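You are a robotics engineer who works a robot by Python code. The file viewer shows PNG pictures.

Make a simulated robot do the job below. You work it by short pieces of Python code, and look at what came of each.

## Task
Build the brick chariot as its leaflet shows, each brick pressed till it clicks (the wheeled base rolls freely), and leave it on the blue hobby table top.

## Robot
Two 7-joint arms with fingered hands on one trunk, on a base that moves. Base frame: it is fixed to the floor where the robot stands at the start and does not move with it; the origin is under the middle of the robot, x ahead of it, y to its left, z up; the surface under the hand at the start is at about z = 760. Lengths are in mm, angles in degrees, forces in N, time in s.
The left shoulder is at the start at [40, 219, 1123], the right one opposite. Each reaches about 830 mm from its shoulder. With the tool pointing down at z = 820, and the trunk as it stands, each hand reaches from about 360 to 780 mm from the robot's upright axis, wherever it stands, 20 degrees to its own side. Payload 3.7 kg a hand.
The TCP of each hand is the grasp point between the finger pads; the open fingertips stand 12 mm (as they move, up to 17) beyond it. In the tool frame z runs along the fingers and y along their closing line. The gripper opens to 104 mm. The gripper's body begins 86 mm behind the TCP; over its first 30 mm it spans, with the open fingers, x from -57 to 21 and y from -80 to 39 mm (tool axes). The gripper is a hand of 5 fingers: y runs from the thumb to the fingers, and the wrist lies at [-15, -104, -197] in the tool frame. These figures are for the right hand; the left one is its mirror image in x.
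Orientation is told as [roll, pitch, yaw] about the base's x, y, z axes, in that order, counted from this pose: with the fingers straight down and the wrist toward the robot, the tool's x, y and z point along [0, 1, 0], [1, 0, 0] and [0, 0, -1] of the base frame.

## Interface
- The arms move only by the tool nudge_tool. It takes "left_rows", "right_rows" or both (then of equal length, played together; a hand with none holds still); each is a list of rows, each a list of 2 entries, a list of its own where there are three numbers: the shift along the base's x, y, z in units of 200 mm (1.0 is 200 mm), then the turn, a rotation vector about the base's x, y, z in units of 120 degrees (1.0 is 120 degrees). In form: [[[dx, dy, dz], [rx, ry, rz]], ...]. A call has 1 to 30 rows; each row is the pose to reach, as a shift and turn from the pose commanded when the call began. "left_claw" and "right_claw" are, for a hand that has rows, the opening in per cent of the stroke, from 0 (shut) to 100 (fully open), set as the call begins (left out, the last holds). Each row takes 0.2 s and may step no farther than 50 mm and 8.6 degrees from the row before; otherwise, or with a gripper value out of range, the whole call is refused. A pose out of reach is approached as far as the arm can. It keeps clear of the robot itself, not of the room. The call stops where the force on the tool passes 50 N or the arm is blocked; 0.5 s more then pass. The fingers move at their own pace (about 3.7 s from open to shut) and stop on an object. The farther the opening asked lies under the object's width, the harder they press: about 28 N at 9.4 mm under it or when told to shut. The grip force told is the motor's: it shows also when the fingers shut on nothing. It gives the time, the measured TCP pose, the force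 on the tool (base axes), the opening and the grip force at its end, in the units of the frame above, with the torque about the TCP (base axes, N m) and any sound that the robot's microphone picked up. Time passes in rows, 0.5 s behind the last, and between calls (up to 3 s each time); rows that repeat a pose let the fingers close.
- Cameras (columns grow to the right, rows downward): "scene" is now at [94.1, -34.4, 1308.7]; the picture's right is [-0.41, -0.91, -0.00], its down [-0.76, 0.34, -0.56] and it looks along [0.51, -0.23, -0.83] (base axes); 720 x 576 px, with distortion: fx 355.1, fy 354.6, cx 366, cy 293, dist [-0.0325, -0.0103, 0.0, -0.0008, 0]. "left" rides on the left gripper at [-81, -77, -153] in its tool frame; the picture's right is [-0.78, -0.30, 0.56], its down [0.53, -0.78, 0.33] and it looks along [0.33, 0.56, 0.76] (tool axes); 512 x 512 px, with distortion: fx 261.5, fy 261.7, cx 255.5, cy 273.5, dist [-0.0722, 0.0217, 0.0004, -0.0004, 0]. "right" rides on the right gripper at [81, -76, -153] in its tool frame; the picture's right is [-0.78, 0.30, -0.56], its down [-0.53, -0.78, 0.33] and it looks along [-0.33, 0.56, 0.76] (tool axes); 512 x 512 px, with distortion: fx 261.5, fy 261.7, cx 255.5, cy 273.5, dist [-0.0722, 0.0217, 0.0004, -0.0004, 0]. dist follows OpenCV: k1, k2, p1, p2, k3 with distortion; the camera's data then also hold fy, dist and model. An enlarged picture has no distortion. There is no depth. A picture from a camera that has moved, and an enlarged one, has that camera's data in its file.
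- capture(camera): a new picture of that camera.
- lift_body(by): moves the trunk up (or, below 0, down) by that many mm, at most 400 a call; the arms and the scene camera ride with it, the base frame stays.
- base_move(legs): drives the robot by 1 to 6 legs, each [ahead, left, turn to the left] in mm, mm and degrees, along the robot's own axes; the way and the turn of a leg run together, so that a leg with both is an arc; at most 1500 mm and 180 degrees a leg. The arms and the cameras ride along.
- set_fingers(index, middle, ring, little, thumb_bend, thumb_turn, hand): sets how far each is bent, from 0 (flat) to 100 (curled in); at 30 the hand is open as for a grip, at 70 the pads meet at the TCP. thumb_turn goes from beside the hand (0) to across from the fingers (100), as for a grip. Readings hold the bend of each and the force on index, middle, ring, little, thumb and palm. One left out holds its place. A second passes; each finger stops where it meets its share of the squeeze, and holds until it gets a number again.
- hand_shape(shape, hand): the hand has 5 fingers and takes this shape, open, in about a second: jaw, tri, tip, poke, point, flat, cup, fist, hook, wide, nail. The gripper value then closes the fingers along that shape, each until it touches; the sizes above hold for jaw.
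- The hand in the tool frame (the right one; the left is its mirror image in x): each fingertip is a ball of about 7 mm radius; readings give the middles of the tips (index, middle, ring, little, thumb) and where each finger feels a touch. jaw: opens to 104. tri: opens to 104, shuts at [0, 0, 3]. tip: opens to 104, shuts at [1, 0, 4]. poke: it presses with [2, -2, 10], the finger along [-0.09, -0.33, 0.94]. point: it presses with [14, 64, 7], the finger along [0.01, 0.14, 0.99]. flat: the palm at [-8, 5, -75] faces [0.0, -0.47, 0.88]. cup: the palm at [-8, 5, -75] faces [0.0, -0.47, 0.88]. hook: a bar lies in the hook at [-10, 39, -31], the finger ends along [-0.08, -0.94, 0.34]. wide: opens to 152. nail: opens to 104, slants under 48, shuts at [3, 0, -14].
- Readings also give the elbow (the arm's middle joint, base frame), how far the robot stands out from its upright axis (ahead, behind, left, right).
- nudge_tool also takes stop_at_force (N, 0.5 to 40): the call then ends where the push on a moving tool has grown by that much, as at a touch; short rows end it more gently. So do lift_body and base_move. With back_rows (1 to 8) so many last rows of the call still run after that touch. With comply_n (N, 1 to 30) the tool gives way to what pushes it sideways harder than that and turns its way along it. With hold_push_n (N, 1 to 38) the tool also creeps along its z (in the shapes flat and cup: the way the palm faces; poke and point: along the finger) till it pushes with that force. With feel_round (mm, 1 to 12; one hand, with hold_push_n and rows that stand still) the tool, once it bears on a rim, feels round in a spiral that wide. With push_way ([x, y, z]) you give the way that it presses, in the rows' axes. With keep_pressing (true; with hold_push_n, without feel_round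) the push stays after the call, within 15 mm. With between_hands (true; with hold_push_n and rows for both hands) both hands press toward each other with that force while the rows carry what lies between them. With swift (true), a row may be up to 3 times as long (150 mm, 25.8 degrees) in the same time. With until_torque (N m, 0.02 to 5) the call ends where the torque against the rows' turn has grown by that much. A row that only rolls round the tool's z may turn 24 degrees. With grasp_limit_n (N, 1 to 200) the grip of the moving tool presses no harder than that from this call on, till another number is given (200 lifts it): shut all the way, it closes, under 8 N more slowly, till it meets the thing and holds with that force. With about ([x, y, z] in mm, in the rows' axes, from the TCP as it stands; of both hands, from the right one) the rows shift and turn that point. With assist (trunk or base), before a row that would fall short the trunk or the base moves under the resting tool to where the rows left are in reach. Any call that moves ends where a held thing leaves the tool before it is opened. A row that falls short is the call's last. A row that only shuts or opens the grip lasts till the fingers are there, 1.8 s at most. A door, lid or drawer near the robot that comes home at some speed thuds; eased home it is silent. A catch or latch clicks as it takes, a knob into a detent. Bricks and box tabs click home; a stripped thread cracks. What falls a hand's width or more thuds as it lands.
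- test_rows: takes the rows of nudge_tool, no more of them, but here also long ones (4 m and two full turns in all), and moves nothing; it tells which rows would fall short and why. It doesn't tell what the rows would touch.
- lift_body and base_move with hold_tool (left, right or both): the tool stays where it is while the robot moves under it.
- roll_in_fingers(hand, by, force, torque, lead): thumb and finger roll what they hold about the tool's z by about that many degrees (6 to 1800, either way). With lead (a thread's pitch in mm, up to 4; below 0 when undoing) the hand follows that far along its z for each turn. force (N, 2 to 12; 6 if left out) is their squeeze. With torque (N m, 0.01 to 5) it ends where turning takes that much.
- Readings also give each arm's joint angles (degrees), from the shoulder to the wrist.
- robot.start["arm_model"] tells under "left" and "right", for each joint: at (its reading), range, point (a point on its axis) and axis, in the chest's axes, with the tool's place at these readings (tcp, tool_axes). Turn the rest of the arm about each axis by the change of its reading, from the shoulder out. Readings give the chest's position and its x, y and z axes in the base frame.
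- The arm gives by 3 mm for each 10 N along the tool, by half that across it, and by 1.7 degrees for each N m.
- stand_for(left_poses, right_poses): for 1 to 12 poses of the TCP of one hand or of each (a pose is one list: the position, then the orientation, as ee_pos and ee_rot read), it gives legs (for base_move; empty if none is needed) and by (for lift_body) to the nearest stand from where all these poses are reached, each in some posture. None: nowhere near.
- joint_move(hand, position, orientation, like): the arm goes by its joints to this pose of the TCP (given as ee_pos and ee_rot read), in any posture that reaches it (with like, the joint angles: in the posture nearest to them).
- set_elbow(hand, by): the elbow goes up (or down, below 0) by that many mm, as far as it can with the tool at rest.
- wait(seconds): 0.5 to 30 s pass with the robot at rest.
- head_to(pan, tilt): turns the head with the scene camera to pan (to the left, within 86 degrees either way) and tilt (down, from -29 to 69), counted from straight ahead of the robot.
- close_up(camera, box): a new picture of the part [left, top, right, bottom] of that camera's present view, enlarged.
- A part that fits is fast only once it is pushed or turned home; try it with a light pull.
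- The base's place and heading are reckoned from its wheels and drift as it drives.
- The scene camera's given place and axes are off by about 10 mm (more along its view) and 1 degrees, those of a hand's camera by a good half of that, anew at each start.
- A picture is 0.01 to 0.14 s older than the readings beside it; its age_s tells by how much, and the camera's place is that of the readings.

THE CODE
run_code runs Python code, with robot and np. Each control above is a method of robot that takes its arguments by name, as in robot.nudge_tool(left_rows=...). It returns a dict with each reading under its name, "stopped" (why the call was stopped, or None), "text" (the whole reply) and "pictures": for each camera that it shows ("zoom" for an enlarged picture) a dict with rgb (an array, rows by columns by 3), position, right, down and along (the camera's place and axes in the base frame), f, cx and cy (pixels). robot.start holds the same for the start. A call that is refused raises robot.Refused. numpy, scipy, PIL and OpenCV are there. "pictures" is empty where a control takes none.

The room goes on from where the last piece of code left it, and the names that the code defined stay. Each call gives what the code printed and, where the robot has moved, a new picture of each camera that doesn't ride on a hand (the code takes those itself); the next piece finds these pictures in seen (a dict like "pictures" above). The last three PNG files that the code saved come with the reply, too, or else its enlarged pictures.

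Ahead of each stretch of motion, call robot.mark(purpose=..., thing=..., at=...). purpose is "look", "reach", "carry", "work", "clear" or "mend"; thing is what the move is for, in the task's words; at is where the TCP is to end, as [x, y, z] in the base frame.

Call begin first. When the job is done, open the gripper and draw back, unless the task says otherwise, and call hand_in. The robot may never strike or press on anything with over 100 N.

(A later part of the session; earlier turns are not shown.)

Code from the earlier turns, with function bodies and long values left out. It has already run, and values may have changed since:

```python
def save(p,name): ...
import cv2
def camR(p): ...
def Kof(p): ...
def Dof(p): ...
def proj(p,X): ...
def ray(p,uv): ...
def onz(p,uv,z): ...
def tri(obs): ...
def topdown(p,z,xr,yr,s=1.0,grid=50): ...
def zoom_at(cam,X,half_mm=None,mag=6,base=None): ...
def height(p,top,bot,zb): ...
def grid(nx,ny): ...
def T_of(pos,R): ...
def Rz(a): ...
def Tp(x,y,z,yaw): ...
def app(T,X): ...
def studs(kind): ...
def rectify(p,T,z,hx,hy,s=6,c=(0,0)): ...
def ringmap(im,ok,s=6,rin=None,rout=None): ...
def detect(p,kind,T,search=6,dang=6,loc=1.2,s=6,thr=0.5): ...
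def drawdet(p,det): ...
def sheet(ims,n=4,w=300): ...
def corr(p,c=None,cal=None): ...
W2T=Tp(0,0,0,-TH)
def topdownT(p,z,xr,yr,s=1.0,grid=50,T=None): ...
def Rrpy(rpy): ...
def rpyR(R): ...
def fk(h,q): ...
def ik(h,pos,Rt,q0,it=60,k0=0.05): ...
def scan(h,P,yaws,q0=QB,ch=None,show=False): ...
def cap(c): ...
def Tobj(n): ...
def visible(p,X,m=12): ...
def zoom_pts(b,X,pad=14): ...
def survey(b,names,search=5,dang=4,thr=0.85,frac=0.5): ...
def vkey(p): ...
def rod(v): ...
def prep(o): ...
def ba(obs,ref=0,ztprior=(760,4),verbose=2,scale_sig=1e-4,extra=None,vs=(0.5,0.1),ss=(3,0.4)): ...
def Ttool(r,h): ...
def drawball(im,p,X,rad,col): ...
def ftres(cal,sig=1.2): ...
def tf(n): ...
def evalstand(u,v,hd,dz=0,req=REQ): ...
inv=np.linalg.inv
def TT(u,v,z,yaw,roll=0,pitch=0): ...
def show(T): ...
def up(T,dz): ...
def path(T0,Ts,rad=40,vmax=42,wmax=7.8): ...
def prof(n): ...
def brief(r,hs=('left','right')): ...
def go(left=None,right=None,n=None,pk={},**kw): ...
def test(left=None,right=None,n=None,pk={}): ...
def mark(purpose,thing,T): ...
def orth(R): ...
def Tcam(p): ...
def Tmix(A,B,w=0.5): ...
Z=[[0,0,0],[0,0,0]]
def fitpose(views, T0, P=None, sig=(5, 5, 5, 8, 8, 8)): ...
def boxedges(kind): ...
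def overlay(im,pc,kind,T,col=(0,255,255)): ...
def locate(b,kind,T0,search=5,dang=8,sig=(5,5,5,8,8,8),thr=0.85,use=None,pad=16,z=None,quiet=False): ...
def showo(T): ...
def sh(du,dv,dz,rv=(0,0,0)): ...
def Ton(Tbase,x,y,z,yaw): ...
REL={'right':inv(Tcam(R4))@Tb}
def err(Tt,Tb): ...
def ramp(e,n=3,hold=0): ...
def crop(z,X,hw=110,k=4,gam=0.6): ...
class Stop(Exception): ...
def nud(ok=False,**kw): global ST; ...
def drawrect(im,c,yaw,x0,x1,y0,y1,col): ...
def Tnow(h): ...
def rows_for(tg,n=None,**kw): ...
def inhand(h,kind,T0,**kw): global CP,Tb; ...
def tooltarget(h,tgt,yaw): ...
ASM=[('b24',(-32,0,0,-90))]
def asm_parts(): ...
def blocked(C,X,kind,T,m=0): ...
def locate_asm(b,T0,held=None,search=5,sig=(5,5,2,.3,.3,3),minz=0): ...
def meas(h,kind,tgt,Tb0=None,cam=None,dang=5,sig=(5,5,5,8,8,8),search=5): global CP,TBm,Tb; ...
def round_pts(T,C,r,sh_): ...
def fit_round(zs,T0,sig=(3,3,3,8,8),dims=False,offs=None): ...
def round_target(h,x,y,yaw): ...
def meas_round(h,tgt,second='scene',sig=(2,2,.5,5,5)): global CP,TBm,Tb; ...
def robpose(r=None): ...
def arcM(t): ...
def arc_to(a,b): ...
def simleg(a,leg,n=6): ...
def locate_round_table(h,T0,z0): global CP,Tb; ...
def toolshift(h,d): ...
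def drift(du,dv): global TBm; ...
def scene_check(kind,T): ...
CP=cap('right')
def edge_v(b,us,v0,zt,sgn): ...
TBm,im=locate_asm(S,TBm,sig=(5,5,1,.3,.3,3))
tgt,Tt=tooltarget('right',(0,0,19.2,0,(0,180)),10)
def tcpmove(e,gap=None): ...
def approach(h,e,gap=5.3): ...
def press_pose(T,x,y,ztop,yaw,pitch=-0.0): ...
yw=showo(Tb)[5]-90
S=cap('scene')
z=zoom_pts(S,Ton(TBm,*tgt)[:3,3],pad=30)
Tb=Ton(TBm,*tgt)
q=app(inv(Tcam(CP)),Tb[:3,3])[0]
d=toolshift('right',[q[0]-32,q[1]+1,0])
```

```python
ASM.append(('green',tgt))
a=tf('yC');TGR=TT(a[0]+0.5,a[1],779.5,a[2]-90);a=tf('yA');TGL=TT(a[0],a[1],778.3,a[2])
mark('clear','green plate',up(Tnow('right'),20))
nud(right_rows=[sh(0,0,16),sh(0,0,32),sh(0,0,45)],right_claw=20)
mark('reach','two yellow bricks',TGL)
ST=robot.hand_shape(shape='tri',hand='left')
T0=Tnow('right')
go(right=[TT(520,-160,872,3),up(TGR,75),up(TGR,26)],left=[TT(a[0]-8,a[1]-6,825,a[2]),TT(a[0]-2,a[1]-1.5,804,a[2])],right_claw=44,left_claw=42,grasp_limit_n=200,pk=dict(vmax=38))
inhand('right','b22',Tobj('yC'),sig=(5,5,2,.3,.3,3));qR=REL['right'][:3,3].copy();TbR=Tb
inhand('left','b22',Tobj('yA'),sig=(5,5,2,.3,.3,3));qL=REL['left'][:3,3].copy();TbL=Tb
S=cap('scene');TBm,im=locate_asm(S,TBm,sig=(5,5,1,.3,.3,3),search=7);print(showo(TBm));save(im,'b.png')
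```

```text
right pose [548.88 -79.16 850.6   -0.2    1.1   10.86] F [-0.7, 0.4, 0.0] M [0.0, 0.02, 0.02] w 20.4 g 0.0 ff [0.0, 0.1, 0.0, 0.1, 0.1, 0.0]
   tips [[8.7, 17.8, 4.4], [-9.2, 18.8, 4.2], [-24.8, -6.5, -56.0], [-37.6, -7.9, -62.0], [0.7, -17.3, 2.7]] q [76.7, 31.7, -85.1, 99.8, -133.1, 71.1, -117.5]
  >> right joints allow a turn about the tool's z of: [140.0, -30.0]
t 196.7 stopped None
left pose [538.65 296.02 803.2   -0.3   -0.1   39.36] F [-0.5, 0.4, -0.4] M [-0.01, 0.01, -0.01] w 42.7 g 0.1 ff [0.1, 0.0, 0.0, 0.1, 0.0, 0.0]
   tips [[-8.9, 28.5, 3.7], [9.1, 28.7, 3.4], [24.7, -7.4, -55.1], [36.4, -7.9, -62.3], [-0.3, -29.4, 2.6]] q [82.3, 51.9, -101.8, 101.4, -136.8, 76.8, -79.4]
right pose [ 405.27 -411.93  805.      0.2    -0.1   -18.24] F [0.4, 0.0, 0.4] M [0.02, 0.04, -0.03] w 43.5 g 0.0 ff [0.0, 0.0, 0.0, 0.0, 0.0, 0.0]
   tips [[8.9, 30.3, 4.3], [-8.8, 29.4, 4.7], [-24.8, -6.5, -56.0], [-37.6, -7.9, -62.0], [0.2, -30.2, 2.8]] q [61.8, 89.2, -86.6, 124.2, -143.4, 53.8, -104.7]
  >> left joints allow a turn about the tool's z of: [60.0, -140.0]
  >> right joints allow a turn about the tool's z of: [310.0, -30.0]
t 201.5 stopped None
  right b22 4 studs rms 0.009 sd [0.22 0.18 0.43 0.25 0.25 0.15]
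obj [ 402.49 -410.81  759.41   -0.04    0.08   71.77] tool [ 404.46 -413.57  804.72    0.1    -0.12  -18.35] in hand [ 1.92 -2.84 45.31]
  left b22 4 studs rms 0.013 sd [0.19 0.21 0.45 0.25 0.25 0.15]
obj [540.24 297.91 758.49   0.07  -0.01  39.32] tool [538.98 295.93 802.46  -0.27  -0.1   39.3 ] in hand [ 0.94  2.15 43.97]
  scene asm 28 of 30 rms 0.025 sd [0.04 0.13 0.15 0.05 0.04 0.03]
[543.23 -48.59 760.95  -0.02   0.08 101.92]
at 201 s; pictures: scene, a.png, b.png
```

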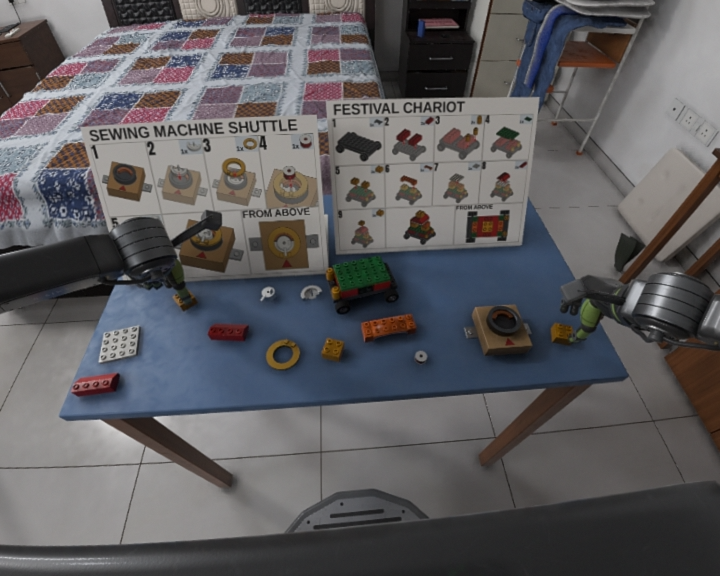

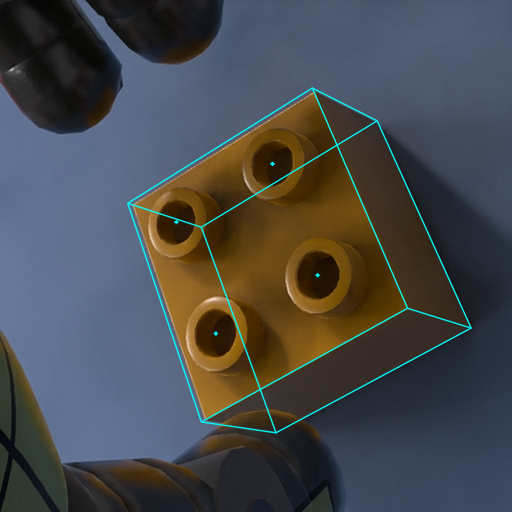

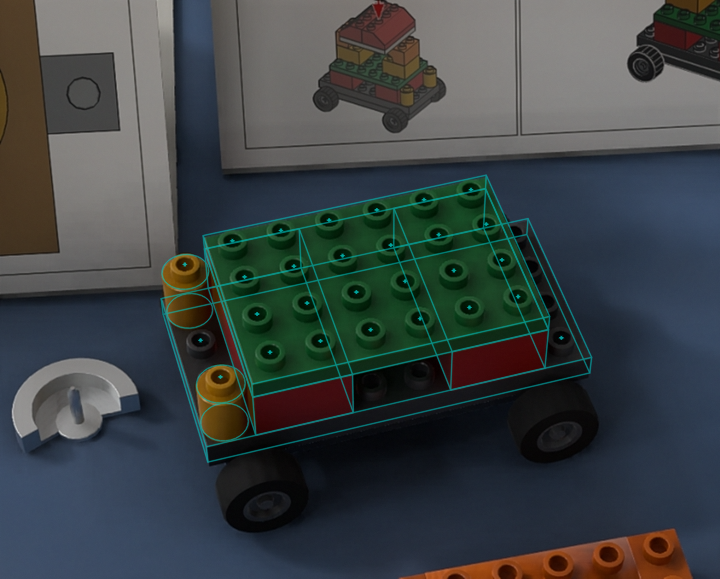

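```python
def tshift(h,d): return W2T[:3,:3]@Tcam(cap(h))[:3,:3]@np.array(d)
dL=tshift('left',qL-[0,-0.5,19.3]);dR=tshift('right',qR-[0,-0.3,19.3])
nud(left_rows=ramp([*dL,0.2,0,0],4),right_rows=ramp(dR,4))
inhand('right','b22',TbR,sig=(5,5,2,.3,.3,3));qR=REL['right'][:3,3].copy();TbR=Tb
inhand('left','b22',TbL,sig=(5,5,2,.3,.3,3));qL=REL['left'][:3,3].copy();TbL=Tb
save(robot.close_up(camera='scene',box=[335,160,445,250])['pictures']['zoom'],'b.png')
save(robot.close_up(camera='scene',box=[425,158,535,248])['pictures']['zoom'],'c.png')
```

```text
left pose [538.   298.89 778.3    0.1   -0.4   39.46] F [0.0, -0.4, -0.9] M [0.01, -0.01, 0.01] w 42.7 g 0.0 ff [0.0, 0.0, 0.0, 0.1, 0.0, 0.0]
   tips [[-8.9, 28.5, 3.7], [9.1, 28.7, 3.4], [24.7, -7.4, -55.1], [36.4, -7.9, -62.3], [-0.3, -29.4, 2.6]] q [79.8, 50.7, -102.8, 99.2, -139.2, 74.9, -78.0]
right pose [ 402.92 -409.66  779.6     0.2    -0.1   -18.24] F [0.3, 0.2, 0.1] M [-0.01, 0.0, 0.0] w 43.5 g 0.0 ff [0.0, 0.1, 0.0, 0.0, 0.1, 0.0]
   tips [[8.9, 30.3, 4.3], [-8.8, 29.4, 4.7], [-24.8, -6.5, -56.0], [-37.6, -7.9, -62.0], [0.2, -30.2, 2.8]] q [58.8, 87.1, -88.5, 122.6, -148.9, 51.9, -100.2]
  >> left joints allow a turn about the tool's z of: [60.0, -130.0]
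  >> right joints allow a turn about the tool's z of: [310.0, -30.0]
t 202.7 stopped None
  right b22 4 studs rms 0.007 sd [0.23 0.2  0.38 0.23 0.23 0.16]
obj [ 405.57 -410.85  760.19   -0.13    0.12   71.61] tool [ 405.37 -410.4   779.59    0.09   -0.24  -18.37] in hand [-0.4   0.25 19.4 ]
  left b22 4 studs rms 0.01 sd [0.19 0.21 0.39 0.24 0.24 0.15]
obj [539.06 299.11 758.97   0.16   0.03  39.37] tool [538.55 299.17 779.06   0.22  -0.48  39.32] in hand [-0.45  0.19 20.08]
at 203 s; pictures: scene, a.png, b.png, c.png
```

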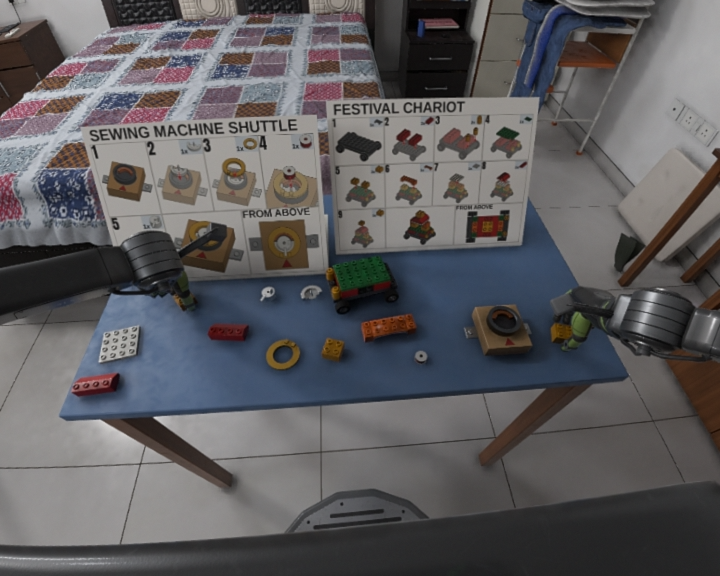

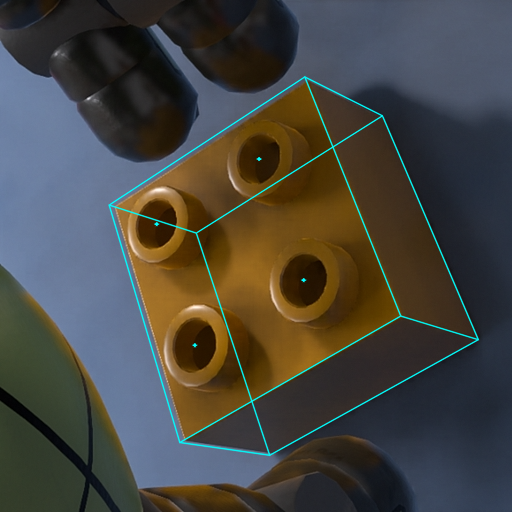

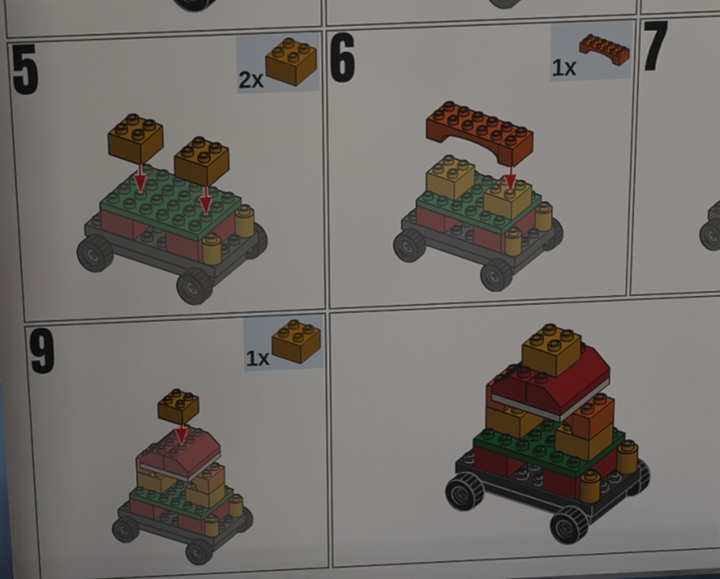

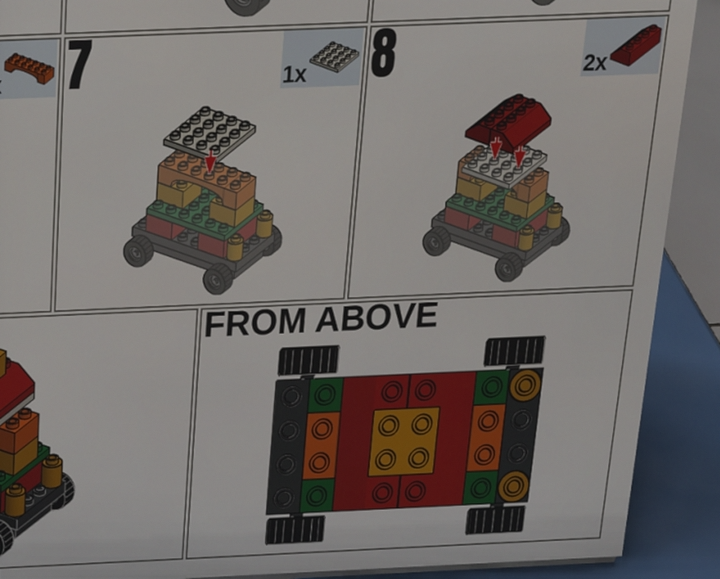

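```python
nud(left_rows=[sh(0.5,0.2,-0.9)]*4,right_rows=[sh(0.3,-0.4,-0.2)]*4,left_claw=0,right_claw=0)
inhand('right','b22',TbR);inhand('left','b22',TbL)
tgt,Tt=tooltarget('left',(32,0,25.6,0,(0,90,180,270)),12);print(tgt,show(Tt))
assert ST['left_gripper_force']>15 and ST['right_gripper_force']>15
mark('carry','first yellow brick',Tt)
TL0,TR0=Tnow('left'),Tnow('right')
go(left=[TT(525,290,850,36),TT(525,60,880,16),up(Tt,34),up(Tt,10)],right=[up(TR0,85),TT(480,-330,875,-3)],pk=dict(vmax=36,rad=30))
e=meas('left','b22',tgt)
```

```text
left pose [540.62 298.58 778.3    0.1   -0.4   39.46] F [0.8, -0.1, -0.7] M [0.01, 0.0, 0.0] w 26.9 g 27.9 ff [12.8, 11.5, 0.0, 0.0, 24.3, 0.0]
   tips [[-9.0, 18.5, 4.5], [9.3, 19.2, 4.1], [25.2, -7.0, -56.8], [36.4, -8.0, -64.0], [-0.2, -21.1, 3.1]] q [79.6, 50.6, -102.8, 98.8, -139.3, 74.6, -78.1]
right pose [ 403.01 -409.62  779.8     0.2    -0.1   -18.44] F [0.0, 0.1, -0.2] M [0.02, -0.02, 0.04] w 28.7 g 27.7 ff [4.1, 5.7, 0.1, 0.1, 9.8, 0.0]
   tips [[8.2, 19.6, 3.8], [-9.2, 20.9, 3.5], [-24.8, -6.5, -56.0], [-36.0, -7.7, -63.2], [0.6, -21.9, 3.0]] q [58.8, 87.1, -88.5, 122.6, -148.9, 52.0, -100.3]
  >> left_mean force: [-0.22, 0.03, -0.12]
  >> left_touch: [[-9.2, 14.6, 4.2], [9.1, 14.9, 3.2], -, -, [1.0, -15.7, 2.8]]
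  >> right_mean force: [-0.04, -0.05, 0.04]
  >> right_touch: [[9.0, 15.2, 3.5], [-10.0, 14.6, 4.4], -, -, [-0.9, -15.9, 2.8]]
  >> left joints allow a turn about the tool's z of: [60.0, -130.0]
  >> right joints allow a turn about the tool's z of: [310.0, -30.0]
t 203.9 stopped None
  right b22 4 studs rms 0.006 sd [0.27 0.22 0.43 0.36 0.37 0.18]
obj [ 403.09 -410.34  760.35   -0.56    0.28   70.14] tool [ 405.52 -410.34  779.79    0.08   -0.23  -18.38] in hand [-0.79 -2.39 19.43]
  left b22 4 studs rms 0.009 sd [0.22 0.25 0.45 0.39 0.38 0.18]
obj [539.62 296.77 759.02  -0.06   0.03  40.01] tool [540.86 297.57 777.46   0.12  -0.43  39.35] in hand [ 0.13 -1.61 18.42]
(32, 0, 25.6, 270) [538.19 -17.19 836.74   0.14  -0.42  11.25]
left pose [536.84 -15.51 846.9    0.1   -0.1   11.26] F [0.8, -0.7, 0.1] M [0.01, -0.02, 0.01] w 22.5 g 28.2 ff [13.9, 13.2, 0.1, 0.0, 26.9, 0.1]
   tips [[-9.0, 18.5, 4.5], [9.3, 19.2, 4.1], [24.5, -3.7, -65.0], [36.9, -6.6, -71.1], [-0.2, -21.1, 3.1]] q [86.0, 12.7, -98.5, 92.4, -132.0, 83.4, -83.4]
right pose [ 479.01 -329.32  872.9     0.3     0.1    -3.14] F [-0.4, -0.7, -0.3] M [-0.01, 0.0, 0.02] w 23.8 g 28.2 ff [12.0, 13.7, 0.0, 0.0, 25.7, 0.0]
   tips [[8.3, 19.4, 2.7], [-9.0, 18.5, 3.8], [-24.7, -5.0, -64.8], [-37.1, -5.9, -70.0], [0.1, -19.5, 3.1]] q [75.1, 74.6, -82.2, 119.1, -126.7, 62.8, -123.6]
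  >> left_touch: [[-9.1, 14.3, 3.5], [8.5, 13.8, 4.2], -, -, [0.2, -16.7, 3.2]]
  >> right_touch: [[8.9, 15.9, 2.7], [-9.0, 15.1, 4.4], -, -, [-0.7, -16.3, 2.8]]
  >> left joints allow a turn about the tool's z of: [60.0, -90.0]
  >> right joints allow a turn about the tool's z of: [320.0, -30.0]
t 207.3 stopped None
  left b22 4 studs rms 0.014 sd [0.22 0.25 0.45 0.39 0.39 0.18]
  left asm 18 of 23 rms 0.036 sd [0.02 0.04 0.1  0.08 0.07 0.03]
ERR [  0.81  -0.97 -11.4    0.34  -0.32   0.88] base [542.66 -48.88 759.36   0.01  -0.07 101.86] in hand [[-0.33 -1.46 18.13]] tool [536.53 -16.14 846.25   0.24  -0.23  11.13]
at 207 s; pictures: scene, a.png
```

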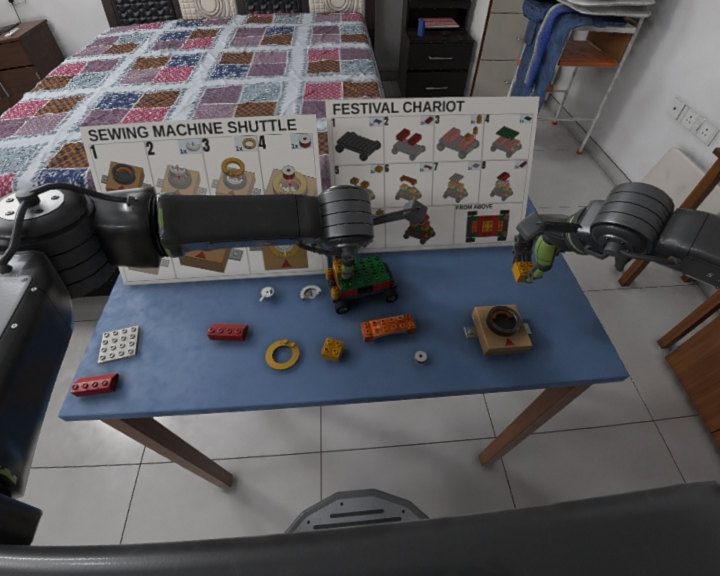

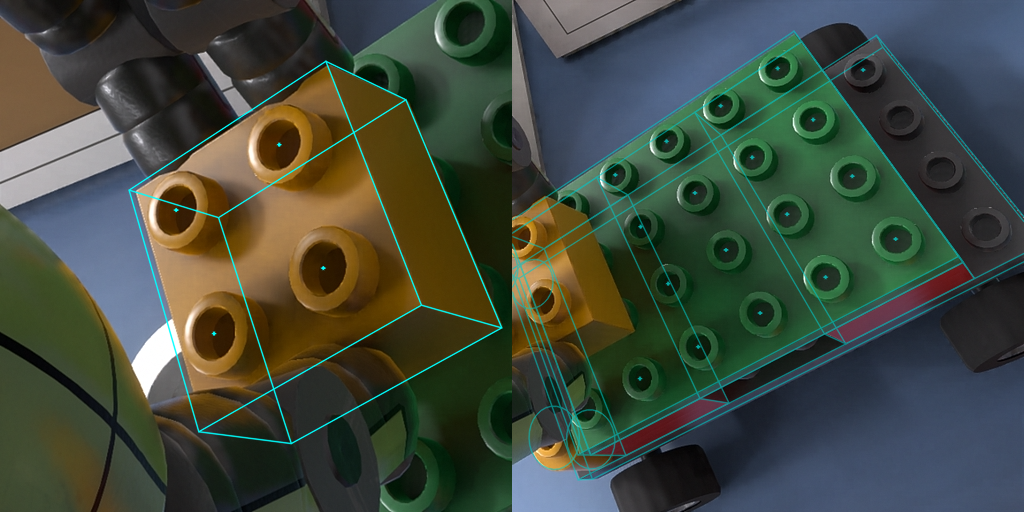

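```python
def clean(e):
    e=np.array(e,float);e[3:5][np.abs(e[3:5])<0.7]=0;return e
def seat(h,kind,tgt,e,F,thing,mfun=None,n=7):
    m=mfun or (lambda:meas(h,kind,tgt))
    approach(h,clean(e),5.4);e=m()
    if np.abs(e[:2]).max()>1.0 or abs(e[5])>0.8:
        nud(**{h+'_rows':ramp(tcpmove(clean(e)*[.9,.9,1,1,1,1],min(4.8,-e[2])),2)});e=m()
    if np.abs(e[:2]).max()>1.1 or abs(e[5])>0.8: raise Stop('not in line')
    mark('work',thing,up(Tcam(CP),e[2]))
    nud(**{h+'_rows':[sh(0.8*e[0]-0.2,0.8*e[1],-0.3)]*n},hold_push_n=F,push_way=[0,0,-1])
    return m()
e=seat('left','b22',tgt,e,24,'first yellow brick')
```

```text
left pose [537.61 -17.36 842.3    0.2   -0.1   12.16] F [-0.2, -0.1, 0.2] M [0.02, 0.02, 0.02] w 22.5 g 28.3 ff [13.8, 13.1, 0.1, 0.0, 26.9, 0.1]
   tips [[-9.0, 18.5, 4.5], [9.3, 19.2, 4.1], [24.5, -3.7, -65.0], [36.9, -6.6, -71.1], [-0.2, -21.1, 3.1]] q [85.4, 11.9, -98.8, 91.1, -132.2, 83.6, -82.7]
  >> left_touch: [[-8.7, 14.9, 3.7], [9.3, 15.5, 4.1], -, -, [0.4, -15.9, 3.2]]
  >> right_touch: [[8.7, 14.4, 3.7], [-5.8, 15.9, 3.9], -, -, [-1.5, -16.0, 3.1]]
  >> left joints allow a turn about the tool's z of: [70.0, -90.0]
t 208.4 stopped None
  left b22 4 studs rms 0.015 sd [0.22 0.25 0.45 0.39 0.39 0.18]
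  left asm 18 of 23 rms 0.049 sd [0.02 0.04 0.1  0.09 0.08 0.03]
ERR [-1.15  0.25 -6.22  0.35 -0.38 -0.13] base [542.83 -49.09 759.55   0.09  -0.08 101.89] in hand [[-0.31 -1.42 18.16]] tool [538.61 -17.67 841.34   0.32  -0.14  12.16]
left pose [537.   -17.72 840.4    0.2   -0.1   12.16] F [-0.1, 0.0, 0.6] M [-0.01, 0.01, 0.0] w 22.5 g 28.1 ff [13.9, 13.2, 0.0, 0.1, 26.8, 0.0]
   tips [[-9.0, 18.5, 4.5], [9.3, 19.2, 4.1], [24.5, -3.7, -65.0], [36.9, -6.6, -71.1], [-0.2, -21.1, 3.1]] q [85.3, 11.9, -98.9, 91.3, -132.3, 83.6, -82.5]
  >> left_touch: [[-9.2, 14.8, 3.6], [9.0, 15.4, 4.3], -, -, [-0.1, -15.9, 2.7]]
  >> right_touch: [[9.1, 16.5, 3.0], [-9.7, 14.8, 2.8], -, -, [0.7, -16.9, 2.8]]
  >> left joints allow a turn about the tool's z of: [70.0, -90.0]
t 209.0 stopped None
  left b22 4 studs rms 0.015 sd [0.22 0.25 0.45 0.39 0.39 0.18]
  left asm 19 of 23 rms 0.052 sd [0.02 0.04 0.1  0.08 0.07 0.03]
ERR [-0.38  0.35 -5.07  0.22 -0.37 -0.11] base [543.88 -48.89 759.58  -0.1   -0.12 101.91] in hand [[-0.29 -1.4  18.2 ]] tool [538.82 -17.39 840.15   0.24  -0.16  12.16]
left pose [536.36 -18.53 833.7   -0.3   -0.8   12.16] F [-1.8, 0.2, 24.0] M [0.0, 0.05, 0.02] w 23.4 g 28.1 ff [14.4, 14.8, 0.0, 0.0, 30.8, 0.0]
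   tips [[-9.0, 18.5, 4.5], [9.2, 19.2, 3.5], [24.5, -3.7, -65.0], [36.9, -6.6, -71.1], [0.1, -21.0, 2.1]] q [84.4, 11.7, -99.5, 90.5, -133.7, 82.4, -82.0]
  >> left_mean force: [-1.37, 0.44, 18.03]
  >> left_touch: [[-9.2, 14.6, 4.1], [9.1, 15.1, 2.8], -, -, [0.2, -17.4, 3.3]]
  >> right_mean force: [0.17, -0.08, -0.12]
  >> right_touch: [[9.4, 16.2, 2.8], [-9.7, 15.5, 3.0], -, -, [-0.2, -16.9, 3.0]]
  >> left joints allow a turn about the tool's z of: [70.0, -90.0]
  >> heard: click
t 210.7 stopped None
  left b22 4 studs rms 0.009 sd [0.22 0.25 0.44 0.39 0.39 0.18]
  left asm 19 of 23 rms 0.051 sd [0.02 0.04 0.09 0.08 0.07 0.03]
ERR [ 0.08 -0.04 -0.14 -0.28  0.04 -0.06] base [544.82 -50.32 758.73  -0.13  -0.07 101.78] in hand [[ 0.04 -1.78 16.63]] tool [539.67 -18.51 832.8   -0.28  -0.74  12.09]
at 211 s; pictures: scene, a.png
```

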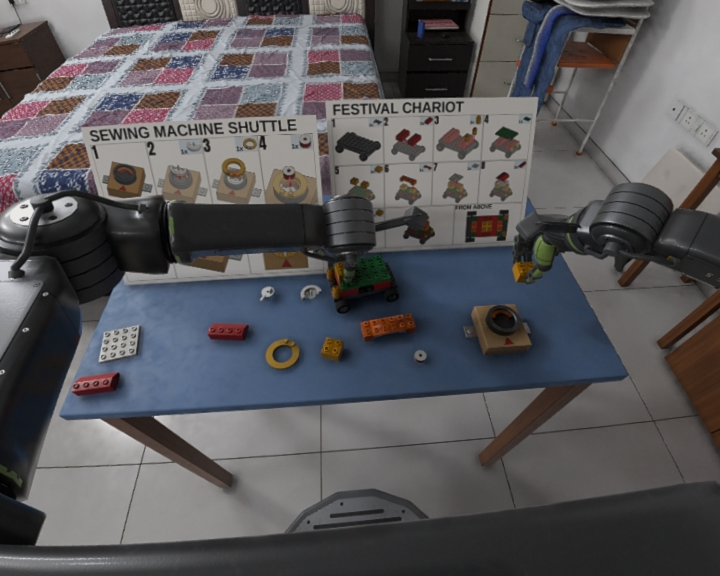

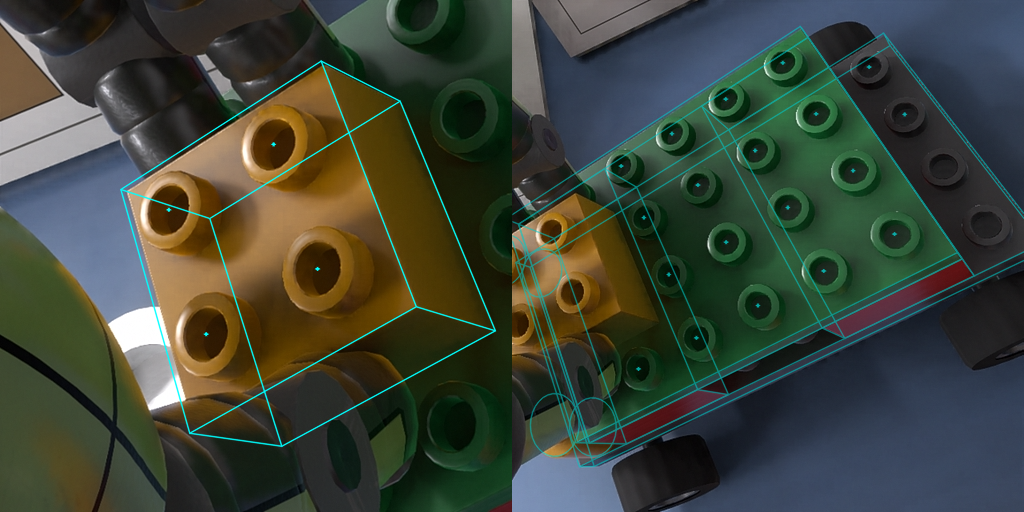

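```python
ASM.append(('b22',tgt))
def release(h,claw):
    F=ST[h+'_force'][2]
    nud(**{h+'_rows':ramp([0,0,0.7*F],3)})
    if ST[h+'_force'][2]>4: nud(**{h+'_rows':ramp([0,0,0.7*ST[h+'_force'][2]],2)})
    nud(**{h+'_rows':[sh(0,0,1.2)]*2,h+'_claw':claw})
def seq(first,Tf,second,Ts,lag=5,**kw):
    A=rows_for({first:Tf},rad=25,vmax=38)[first+'_rows'];B=rows_for({second:Ts},rad=25,vmax=34)[second+'_rows']
    B=[Z]*max(lag,len(A)-len(B))+B;A=A+A[-1:]*(len(B)-len(A))
    return nud(**{first+'_rows':A,second+'_rows':B},**kw)
a=tf('white');P=np.r_[a[:2],0]+Rz(a[2]-90)@[-23.6,-8,0];HW=TT(P[0],P[1],790,a[2]-90)
mark('clear','first yellow brick',HW)
release('left',43)
CP=cap('left');TBm,im=locate_asm(CP,TBm);TBm[2,3]=760.5;print(showo(TBm))
inhand('right','b22',Tnow('right')@REL['right'])
tgt,Tt=tooltarget('right',(-32,0,25.6,0,(0,90,180,270)),12);print(tgt,show(Tt))
mark('carry','second yellow brick',Tt)
T0=Tnow('left')
seq('left',[up(T0,50),TT(470,250,875,11),up(HW,40),HW],'right',[up(Tt,36),up(Tt,10)],left_claw=43)
e=meas('right','b22',tgt)
```

```text
left pose [536.26 -16.73 835.3    0.3    0.    12.16] F [0.8, 0.0, -1.8] M [0.0, -0.01, 0.0] w 22.4 g 28.3 ff [13.5, 13.2, 0.1, 0.1, 26.6, 0.0]
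   tips [[-9.0, 18.5, 4.5], [8.9, 19.1, 3.8], [24.5, -3.7, -65.0], [36.9, -6.6, -71.1], [0.4, -21.4, 2.7]] q [85.1, 11.9, -99.3, 91.4, -132.6, 83.4, -82.2]
  >> left_touch: [[-8.0, 15.3, 3.6], [9.2, 14.9, 3.8], -, -, [-0.3, -17.1, 2.8]]
  >> right_touch: [[9.3, 14.9, 3.6], [-10.0, 15.6, 3.3], -, -, [-1.4, -15.3, 2.7]]
  >> left joints allow a turn about the tool's z of: [70.0, -90.0]
t 211.7 stopped None
left pose [536.74 -16.31 838.     0.2    0.    12.16] F [-0.3, -0.9, -0.6] M [-0.02, -0.01, 0.01] w 44.3 g 0.1 ff [0.1, 0.0, 0.1, 0.0, 0.0, 0.0]
   tips [[-9.6, 30.1, 4.4], [8.4, 29.6, 4.0], [24.4, -6.6, -62.5], [36.5, -7.7, -68.5], [-0.6, -31.6, 3.2]] q [85.3, 12.0, -99.2, 91.5, -132.4, 83.5, -82.3]
  >> right_touch: [[9.7, 14.3, 2.9], [-9.7, 14.9, 3.1], -, -, [-1.4, -15.8, 3.3]]
  >> left joints allow a turn about the tool's z of: [70.0, -90.0]
t 212.6 stopped None
  left asm 24 of 27 rms 0.051 sd [0.02 0.03 0.07 0.07 0.06 0.03]
[542.09 -47.5  760.5   -0.16  -0.02 101.95]
  right b22 4 studs rms 0.011 sd [0.26 0.23 0.44 0.37 0.37 0.18]
obj [ 478.56 -330.4   853.89   -0.62    0.07   84.81] tool [ 479.74 -328.82  872.99    0.24    0.13   -3.12] in hand [-1.72 -1.05 19.1 ]
(-32, 0, 25.6, 0) [549.38 -76.89 837.06   0.7    0.11  14.02]
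left pose [429.89 383.16 789.5   -0.3   -0.2   11.26] F [-0.6, 0.1, -0.2] M [-0.01, -0.01, -0.02] w 45.5 g 0.0 ff [0.1, 0.0, 0.0, 0.0, 0.0, 0.0]
   tips [[-9.6, 30.1, 4.4], [8.4, 29.6, 4.0], [24.9, -6.6, -55.3], [36.8, -8.6, -62.0], [0.2, -31.2, 2.8]] q [78.6, 84.3, -104.8, 118.1, -141.6, 46.9, -111.2]
right pose [550.2  -78.94 848.5    0.4    0.1   14.36] F [-0.7, 1.0, -0.8] M [0.0, 0.0, 0.0] w 23.8 g 28.2 ff [12.5, 15.5, 0.0, 0.0, 27.9, 0.0]
   tips [[9.7, 20.0, 3.1], [-9.9, 19.1, 3.6], [-24.7, -5.0, -64.8], [-37.1, -5.9, -70.0], [-0.4, -21.0, 3.2]] q [75.4, 32.8, -84.0, 100.2, -133.1, 68.4, -121.3]
  >> right_touch: [[9.6, 15.0, 2.4], [-10.1, 15.4, 2.1], -, -, [-1.5, -16.2, 3.5]]
  >> left joints allow a turn about the tool's z of: [20.0, -320.0]
  >> right joints allow a turn about the tool's z of: [140.0, -30.0]
t 217.0 stopped None
  right b22 4 studs rms 0.01 sd [0.26 0.23 0.44 0.37 0.37 0.17]
  right asm 19 of 19 rms 0.029 sd [0.02 0.03 0.07 0.06 0.05 0.03]
ERR [ -1.13   1.32 -12.26   0.48   0.09  -0.35] base [541.51 -46.75 760.16   0.08   0.   102.01] in hand [[-1.68 -1.09 19.02]] tool [549.99 -77.62 848.76   0.37   0.09  14.34]
at 217 s; pictures: scene, a.png
```

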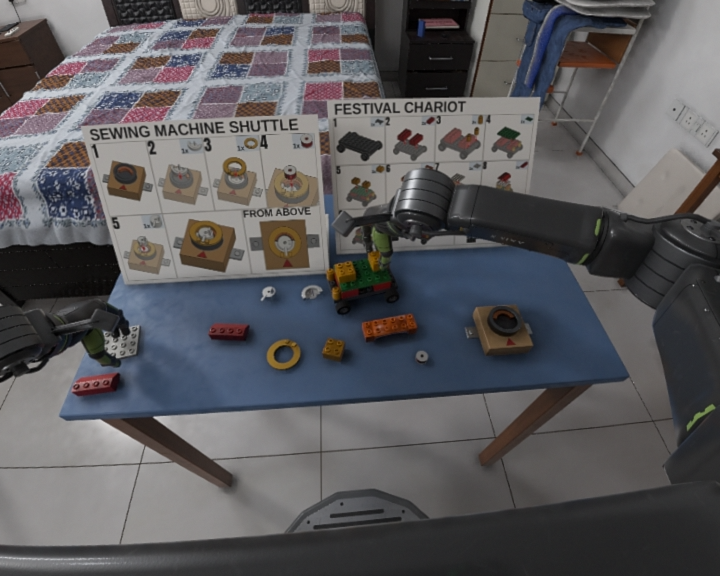

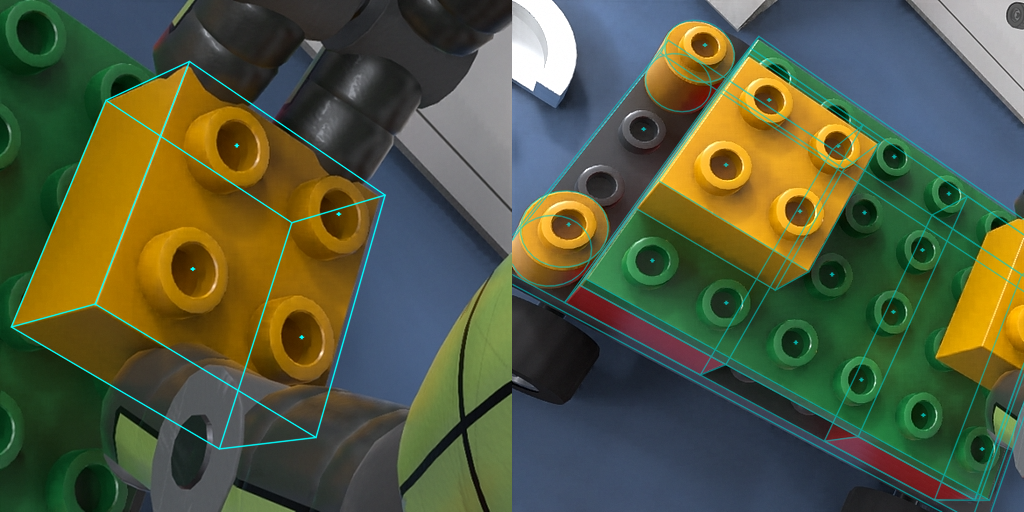

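```python
e=seat('right','b22',tgt,e,24,'second yellow brick')
```

```text
right pose [548.51 -77.48 841.9    0.4    0.2   13.76] F [0.6, -0.1, -0.1] M [-0.02, 0.01, 0.0] w 23.5 g 27.9 ff [11.3, 16.7, 0.0, 0.0, 28.0, 0.0]
   tips [[8.4, 19.0, 2.6], [-8.6, 18.2, 4.0], [-24.7, -5.0, -64.8], [-37.1, -5.9, -70.0], [-1.4, -20.9, 3.5]] q [74.6, 32.3, -84.4, 99.8, -134.2, 68.3, -120.3]
  >> right_touch: [[7.6, 15.3, 2.4], [-7.9, 15.5, 3.3], -, -, [-1.2, -16.5, 3.0]]
  >> right joints allow a turn about the tool's z of: [140.0, -30.0]
t 217.9 stopped None
  right b22 4 studs rms 0.007 sd [0.26 0.23 0.43 0.36 0.36 0.17]
  right asm 18 of 19 rms 0.031 sd [0.02 0.03 0.07 0.06 0.05 0.03]
ERR [ 0.09 -1.39 -5.09 -0.23 -0.32 -1.65] base [541.58 -47.94 761.2    0.06  -0.03 102.08] in hand [[-1.25 -1.25 18.84]] tool [549.15 -76.44 842.47   0.35   0.18  13.91]
right pose [549.21 -77.08 841.6    0.8    0.2   12.46] F [-0.1, -0.5, -0.2] M [0.0, 0.01, -0.01] w 23.5 g 27.9 ff [11.2, 16.6, 0.0, 0.1, 28.0, 0.0]
   tips [[8.4, 19.0, 2.6], [-8.6, 18.2, 4.0], [-24.7, -5.0, -64.8], [-37.1, -5.9, -70.0], [-1.4, -20.9, 3.5]] q [74.6, 32.3, -84.2, 99.9, -134.5, 69.0, -118.9]
  >> right_touch: [[7.6, 15.0, 3.4], [-7.1, 14.7, 4.2], -, -, [-2.2, -17.0, 2.8]]
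  >> right joints allow a turn about the tool's z of: [140.0, -30.0]
t 218.6 stopped None
  right b22 4 studs rms 0.005 sd [0.26 0.23 0.43 0.36 0.36 0.17]
  right asm 18 of 19 rms 0.026 sd [0.02 0.03 0.07 0.06 0.05 0.03]
ERR [-0.15 -0.18 -5.17 -0.47 -0.41 -0.89] base [541.34 -48.32 760.56   0.28   0.03 101.88] in hand [[-1.31 -1.29 18.82]] tool [549.2  -78.36 841.76   0.77   0.2   12.51]
Traceback (most recent call last):
  File "code116", line 2, in <module>
    e=seat('right','b22',tgt,e,24,'second yellow brick')
  File "code114", line 9, in seat
    if np.abs(e[:2]).max()>1.1 or abs(e[5])>0.8: raise Stop('not in line')
                                                 ^^^^^^^^^^^^^^^^^^^^^^^^^
Stop: not in line
at 219 s; pictures: scene, a.png
```

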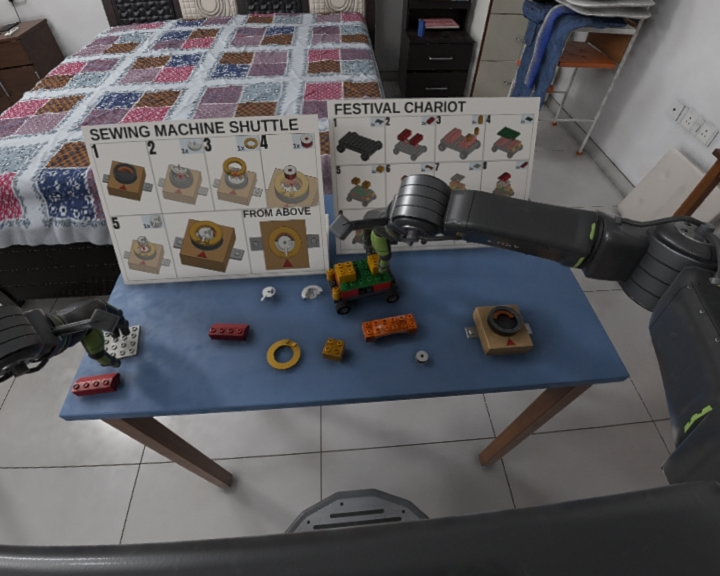

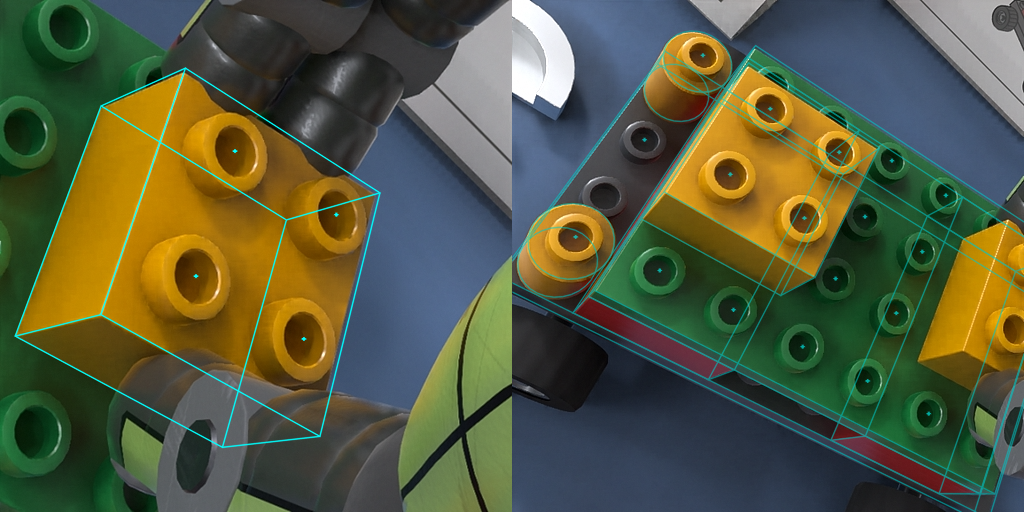

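```python
mark('work','second yellow brick',Tt)
nud(right_rows=[sh(-0.3,-0.2,-0.3,(0,0,-0.7))]*7,hold_push_n=24,push_way=[0,0,-1])
e=meas('right','b22',tgt)
```

```text
right pose [548.82 -75.62 833.9    0.7   -0.8   11.76] F [-3.2, 0.0, 23.2] M [0.01, 0.19, 0.08] w 23.8 g 28.2 ff [12.6, 15.7, 0.0, 0.0, 32.0, 0.0]
   tips [[6.6, 19.0, 3.3], [-10.9, 18.9, 3.3], [-24.7, -5.0, -64.8], [-37.1, -5.9, -70.0], [-1.4, -20.9, 3.5]] q [73.4, 31.9, -84.7, 99.4, -136.8, 68.0, -117.5]
  >> left_mean force: [-0.04, -0.2, -0.18]
  >> right_mean force: [-2.6, 0.48, 17.45]
  >> right_touch: [[6.8, 15.0, 2.8], [-10.9, 15.2, 3.2], -, -, [-2.6, -17.4, 2.7]]
  >> right joints allow a turn about the tool's z of: [140.0, -30.0]
  >> heard: click
t 220.3 stopped None
  right b22 4 studs rms 0.004 sd [0.26 0.22 0.43 0.35 0.35 0.17]
  right asm 18 of 19 rms 0.033 sd [0.02 0.03 0.07 0.06 0.05 0.03]
ERR [ 0.08  0.   -0.05  0.18 -0.2   0.27] base [540.47 -47.76 759.83   0.11  -0.01 102.12] in hand [[-2.11 -2.06 17.05]] tool [548.44 -76.9  834.28   0.75  -0.91  11.98]
at 220 s; pictures: scene, a.png
```

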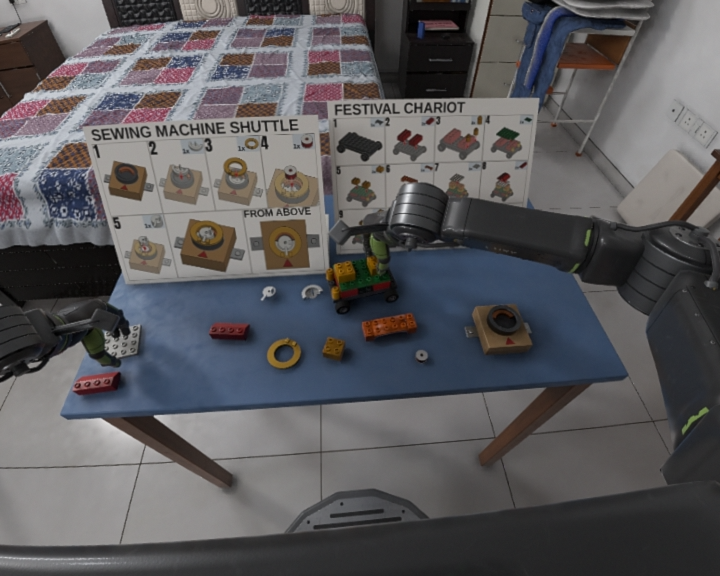

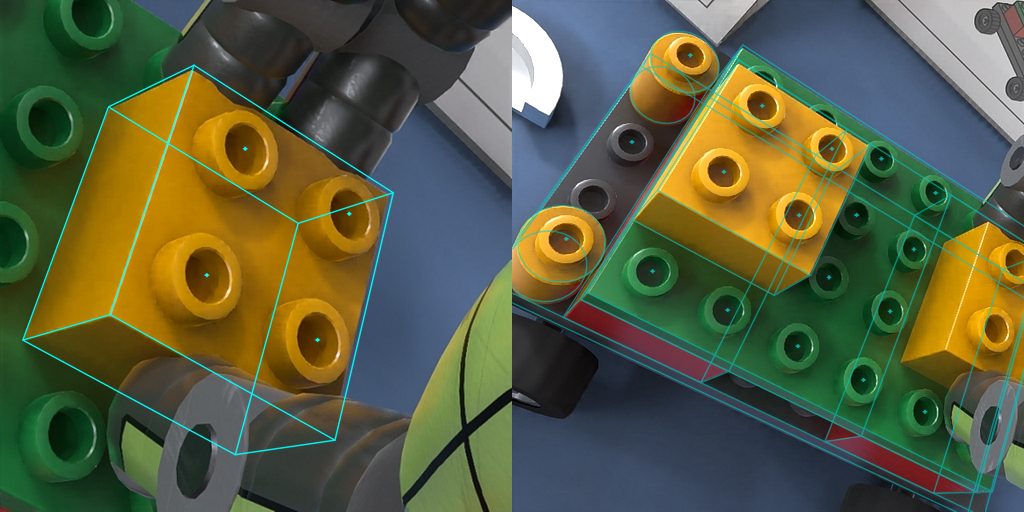

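```python
ASM.append(('b22',tgt))
S=cap('scene');Ta,im=locate(S,'arch',Tobj('arch'),sig=(5,5,1,.3,.3,3));z=locate.last[0]
Tside=Ta@T_of([0,16,0],np.array([[-1,0,0],[0,0,-1],[0,-1,0]],float).T)
im,xs,ys,ok=rectify(corr(z),Tside,0,54,14,9,c=(0,-9));im=(255*(im.clip(0,255)/255.)**0.7).astype(np.uint8)
for h in range(0,21,4): r=int((-h+9+14)*9);cv2.line(im,(0,r),(40,r),(255,255,255),1);cv2.line(im,(470,r),(500,r),(255,255,255),1);cv2.putText(im,str(h),(0,r-2),0,0.4,(255,255,0),1)
save(im,'b.png')
a=showo(Ta);TG=TT(a[0],a[1],779,a[5]-90)
mark('clear','second yellow brick',up(TG,28))
release('right',42)
CP=cap('right');TBm,im=locate_asm(CP,TBm);print(showo(TBm))
mark('reach','orange arch',TG)
T0=Tnow('right')
go(right=[up(T0,36),up(TG,85),up(TG,28)],pk=dict(rad=22,vmax=30))
inhand('right','arch',Ta,sig=(5,5,2,.3,.3,3))
```

```text
scene arch 12 studs rms 0.019 sd [0.09 0.23 0.38 0.18 0.14 0.08]
right pose [548.22 -77.06 835.4    0.5    0.    11.76] F [0.3, 0.2, 1.4] M [0.01, 0.02, 0.05] w 24.2 g 27.7 ff [12.8, 14.5, 0.0, 0.0, 27.1, 0.0]
   tips [[6.6, 19.0, 3.3], [-10.9, 18.9, 3.3], [-24.7, -5.0, -64.8], [-37.1, -5.9, -70.0], [-1.4, -20.9, 3.5]] q [74.0, 32.1, -84.6, 99.8, -135.8, 69.0, -117.7]
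  >> right_touch: [[7.1, 14.8, 2.7], [-10.1, 14.9, 3.7], -, -, [-1.8, -16.7, 3.0]]
  >> right joints allow a turn about the tool's z of: [140.0, -30.0]
t 221.2 stopped None
right pose [547.47 -77.59 837.     0.6   -0.1   11.56] F [-0.1, -1.2, -0.2] M [0.01, -0.01, 0.0] w 43.9 g 0.1 ff [0.0, 0.0, 0.0, 0.0, 0.1, 0.1]
   tips [[8.2, 30.4, 4.5], [-8.4, 28.5, 4.1], [-24.6, -6.5, -62.1], [-35.9, -8.2, -67.8], [-1.0, -32.2, 2.9]] q [74.1, 32.1, -84.6, 100.1, -135.9, 69.2, -117.4]
  >> right joints allow a turn about the tool's z of: [140.0, -30.0]
t 222.1 stopped None
  right asm 22 of 23 rms 0.032 sd [0.02 0.02 0.05 0.06 0.05 0.03]
[541.42 -48.76 759.24   0.1   -0.02 100.47]
right pose [444.59 -90.34 806.8   -0.3    0.1    7.86] F [-0.3, 0.0, 0.1] M [0.03, 0.0, 0.01] w 44.4 g 0.1 ff [0.0, 0.1, 0.1, 0.0, 0.1, 0.0]
   tips [[8.5, 28.2, 4.5], [-8.4, 28.5, 4.1], [-25.2, -7.3, -55.7], [-36.4, -7.8, -61.6], [0.2, -29.7, 3.1]] q [68.5, 38.2, -89.6, 121.6, -147.5, 80.1, -100.2]
  >> right joints allow a turn about the tool's z of: [300.0, -50.0]
t 224.4 stopped None
  right arch 11 studs rms 0.022 sd [0.09 0.08 0.19 0.19 0.13 0.06]
obj [443.1  -89.94 758.7    0.06   0.04  97.58] tool [444.62 -89.71 805.79  -0.26   0.14   7.97] in hand [ 0.2  -1.42 47.09]
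at 224 s; pictures: scene, b.png, a.png
```

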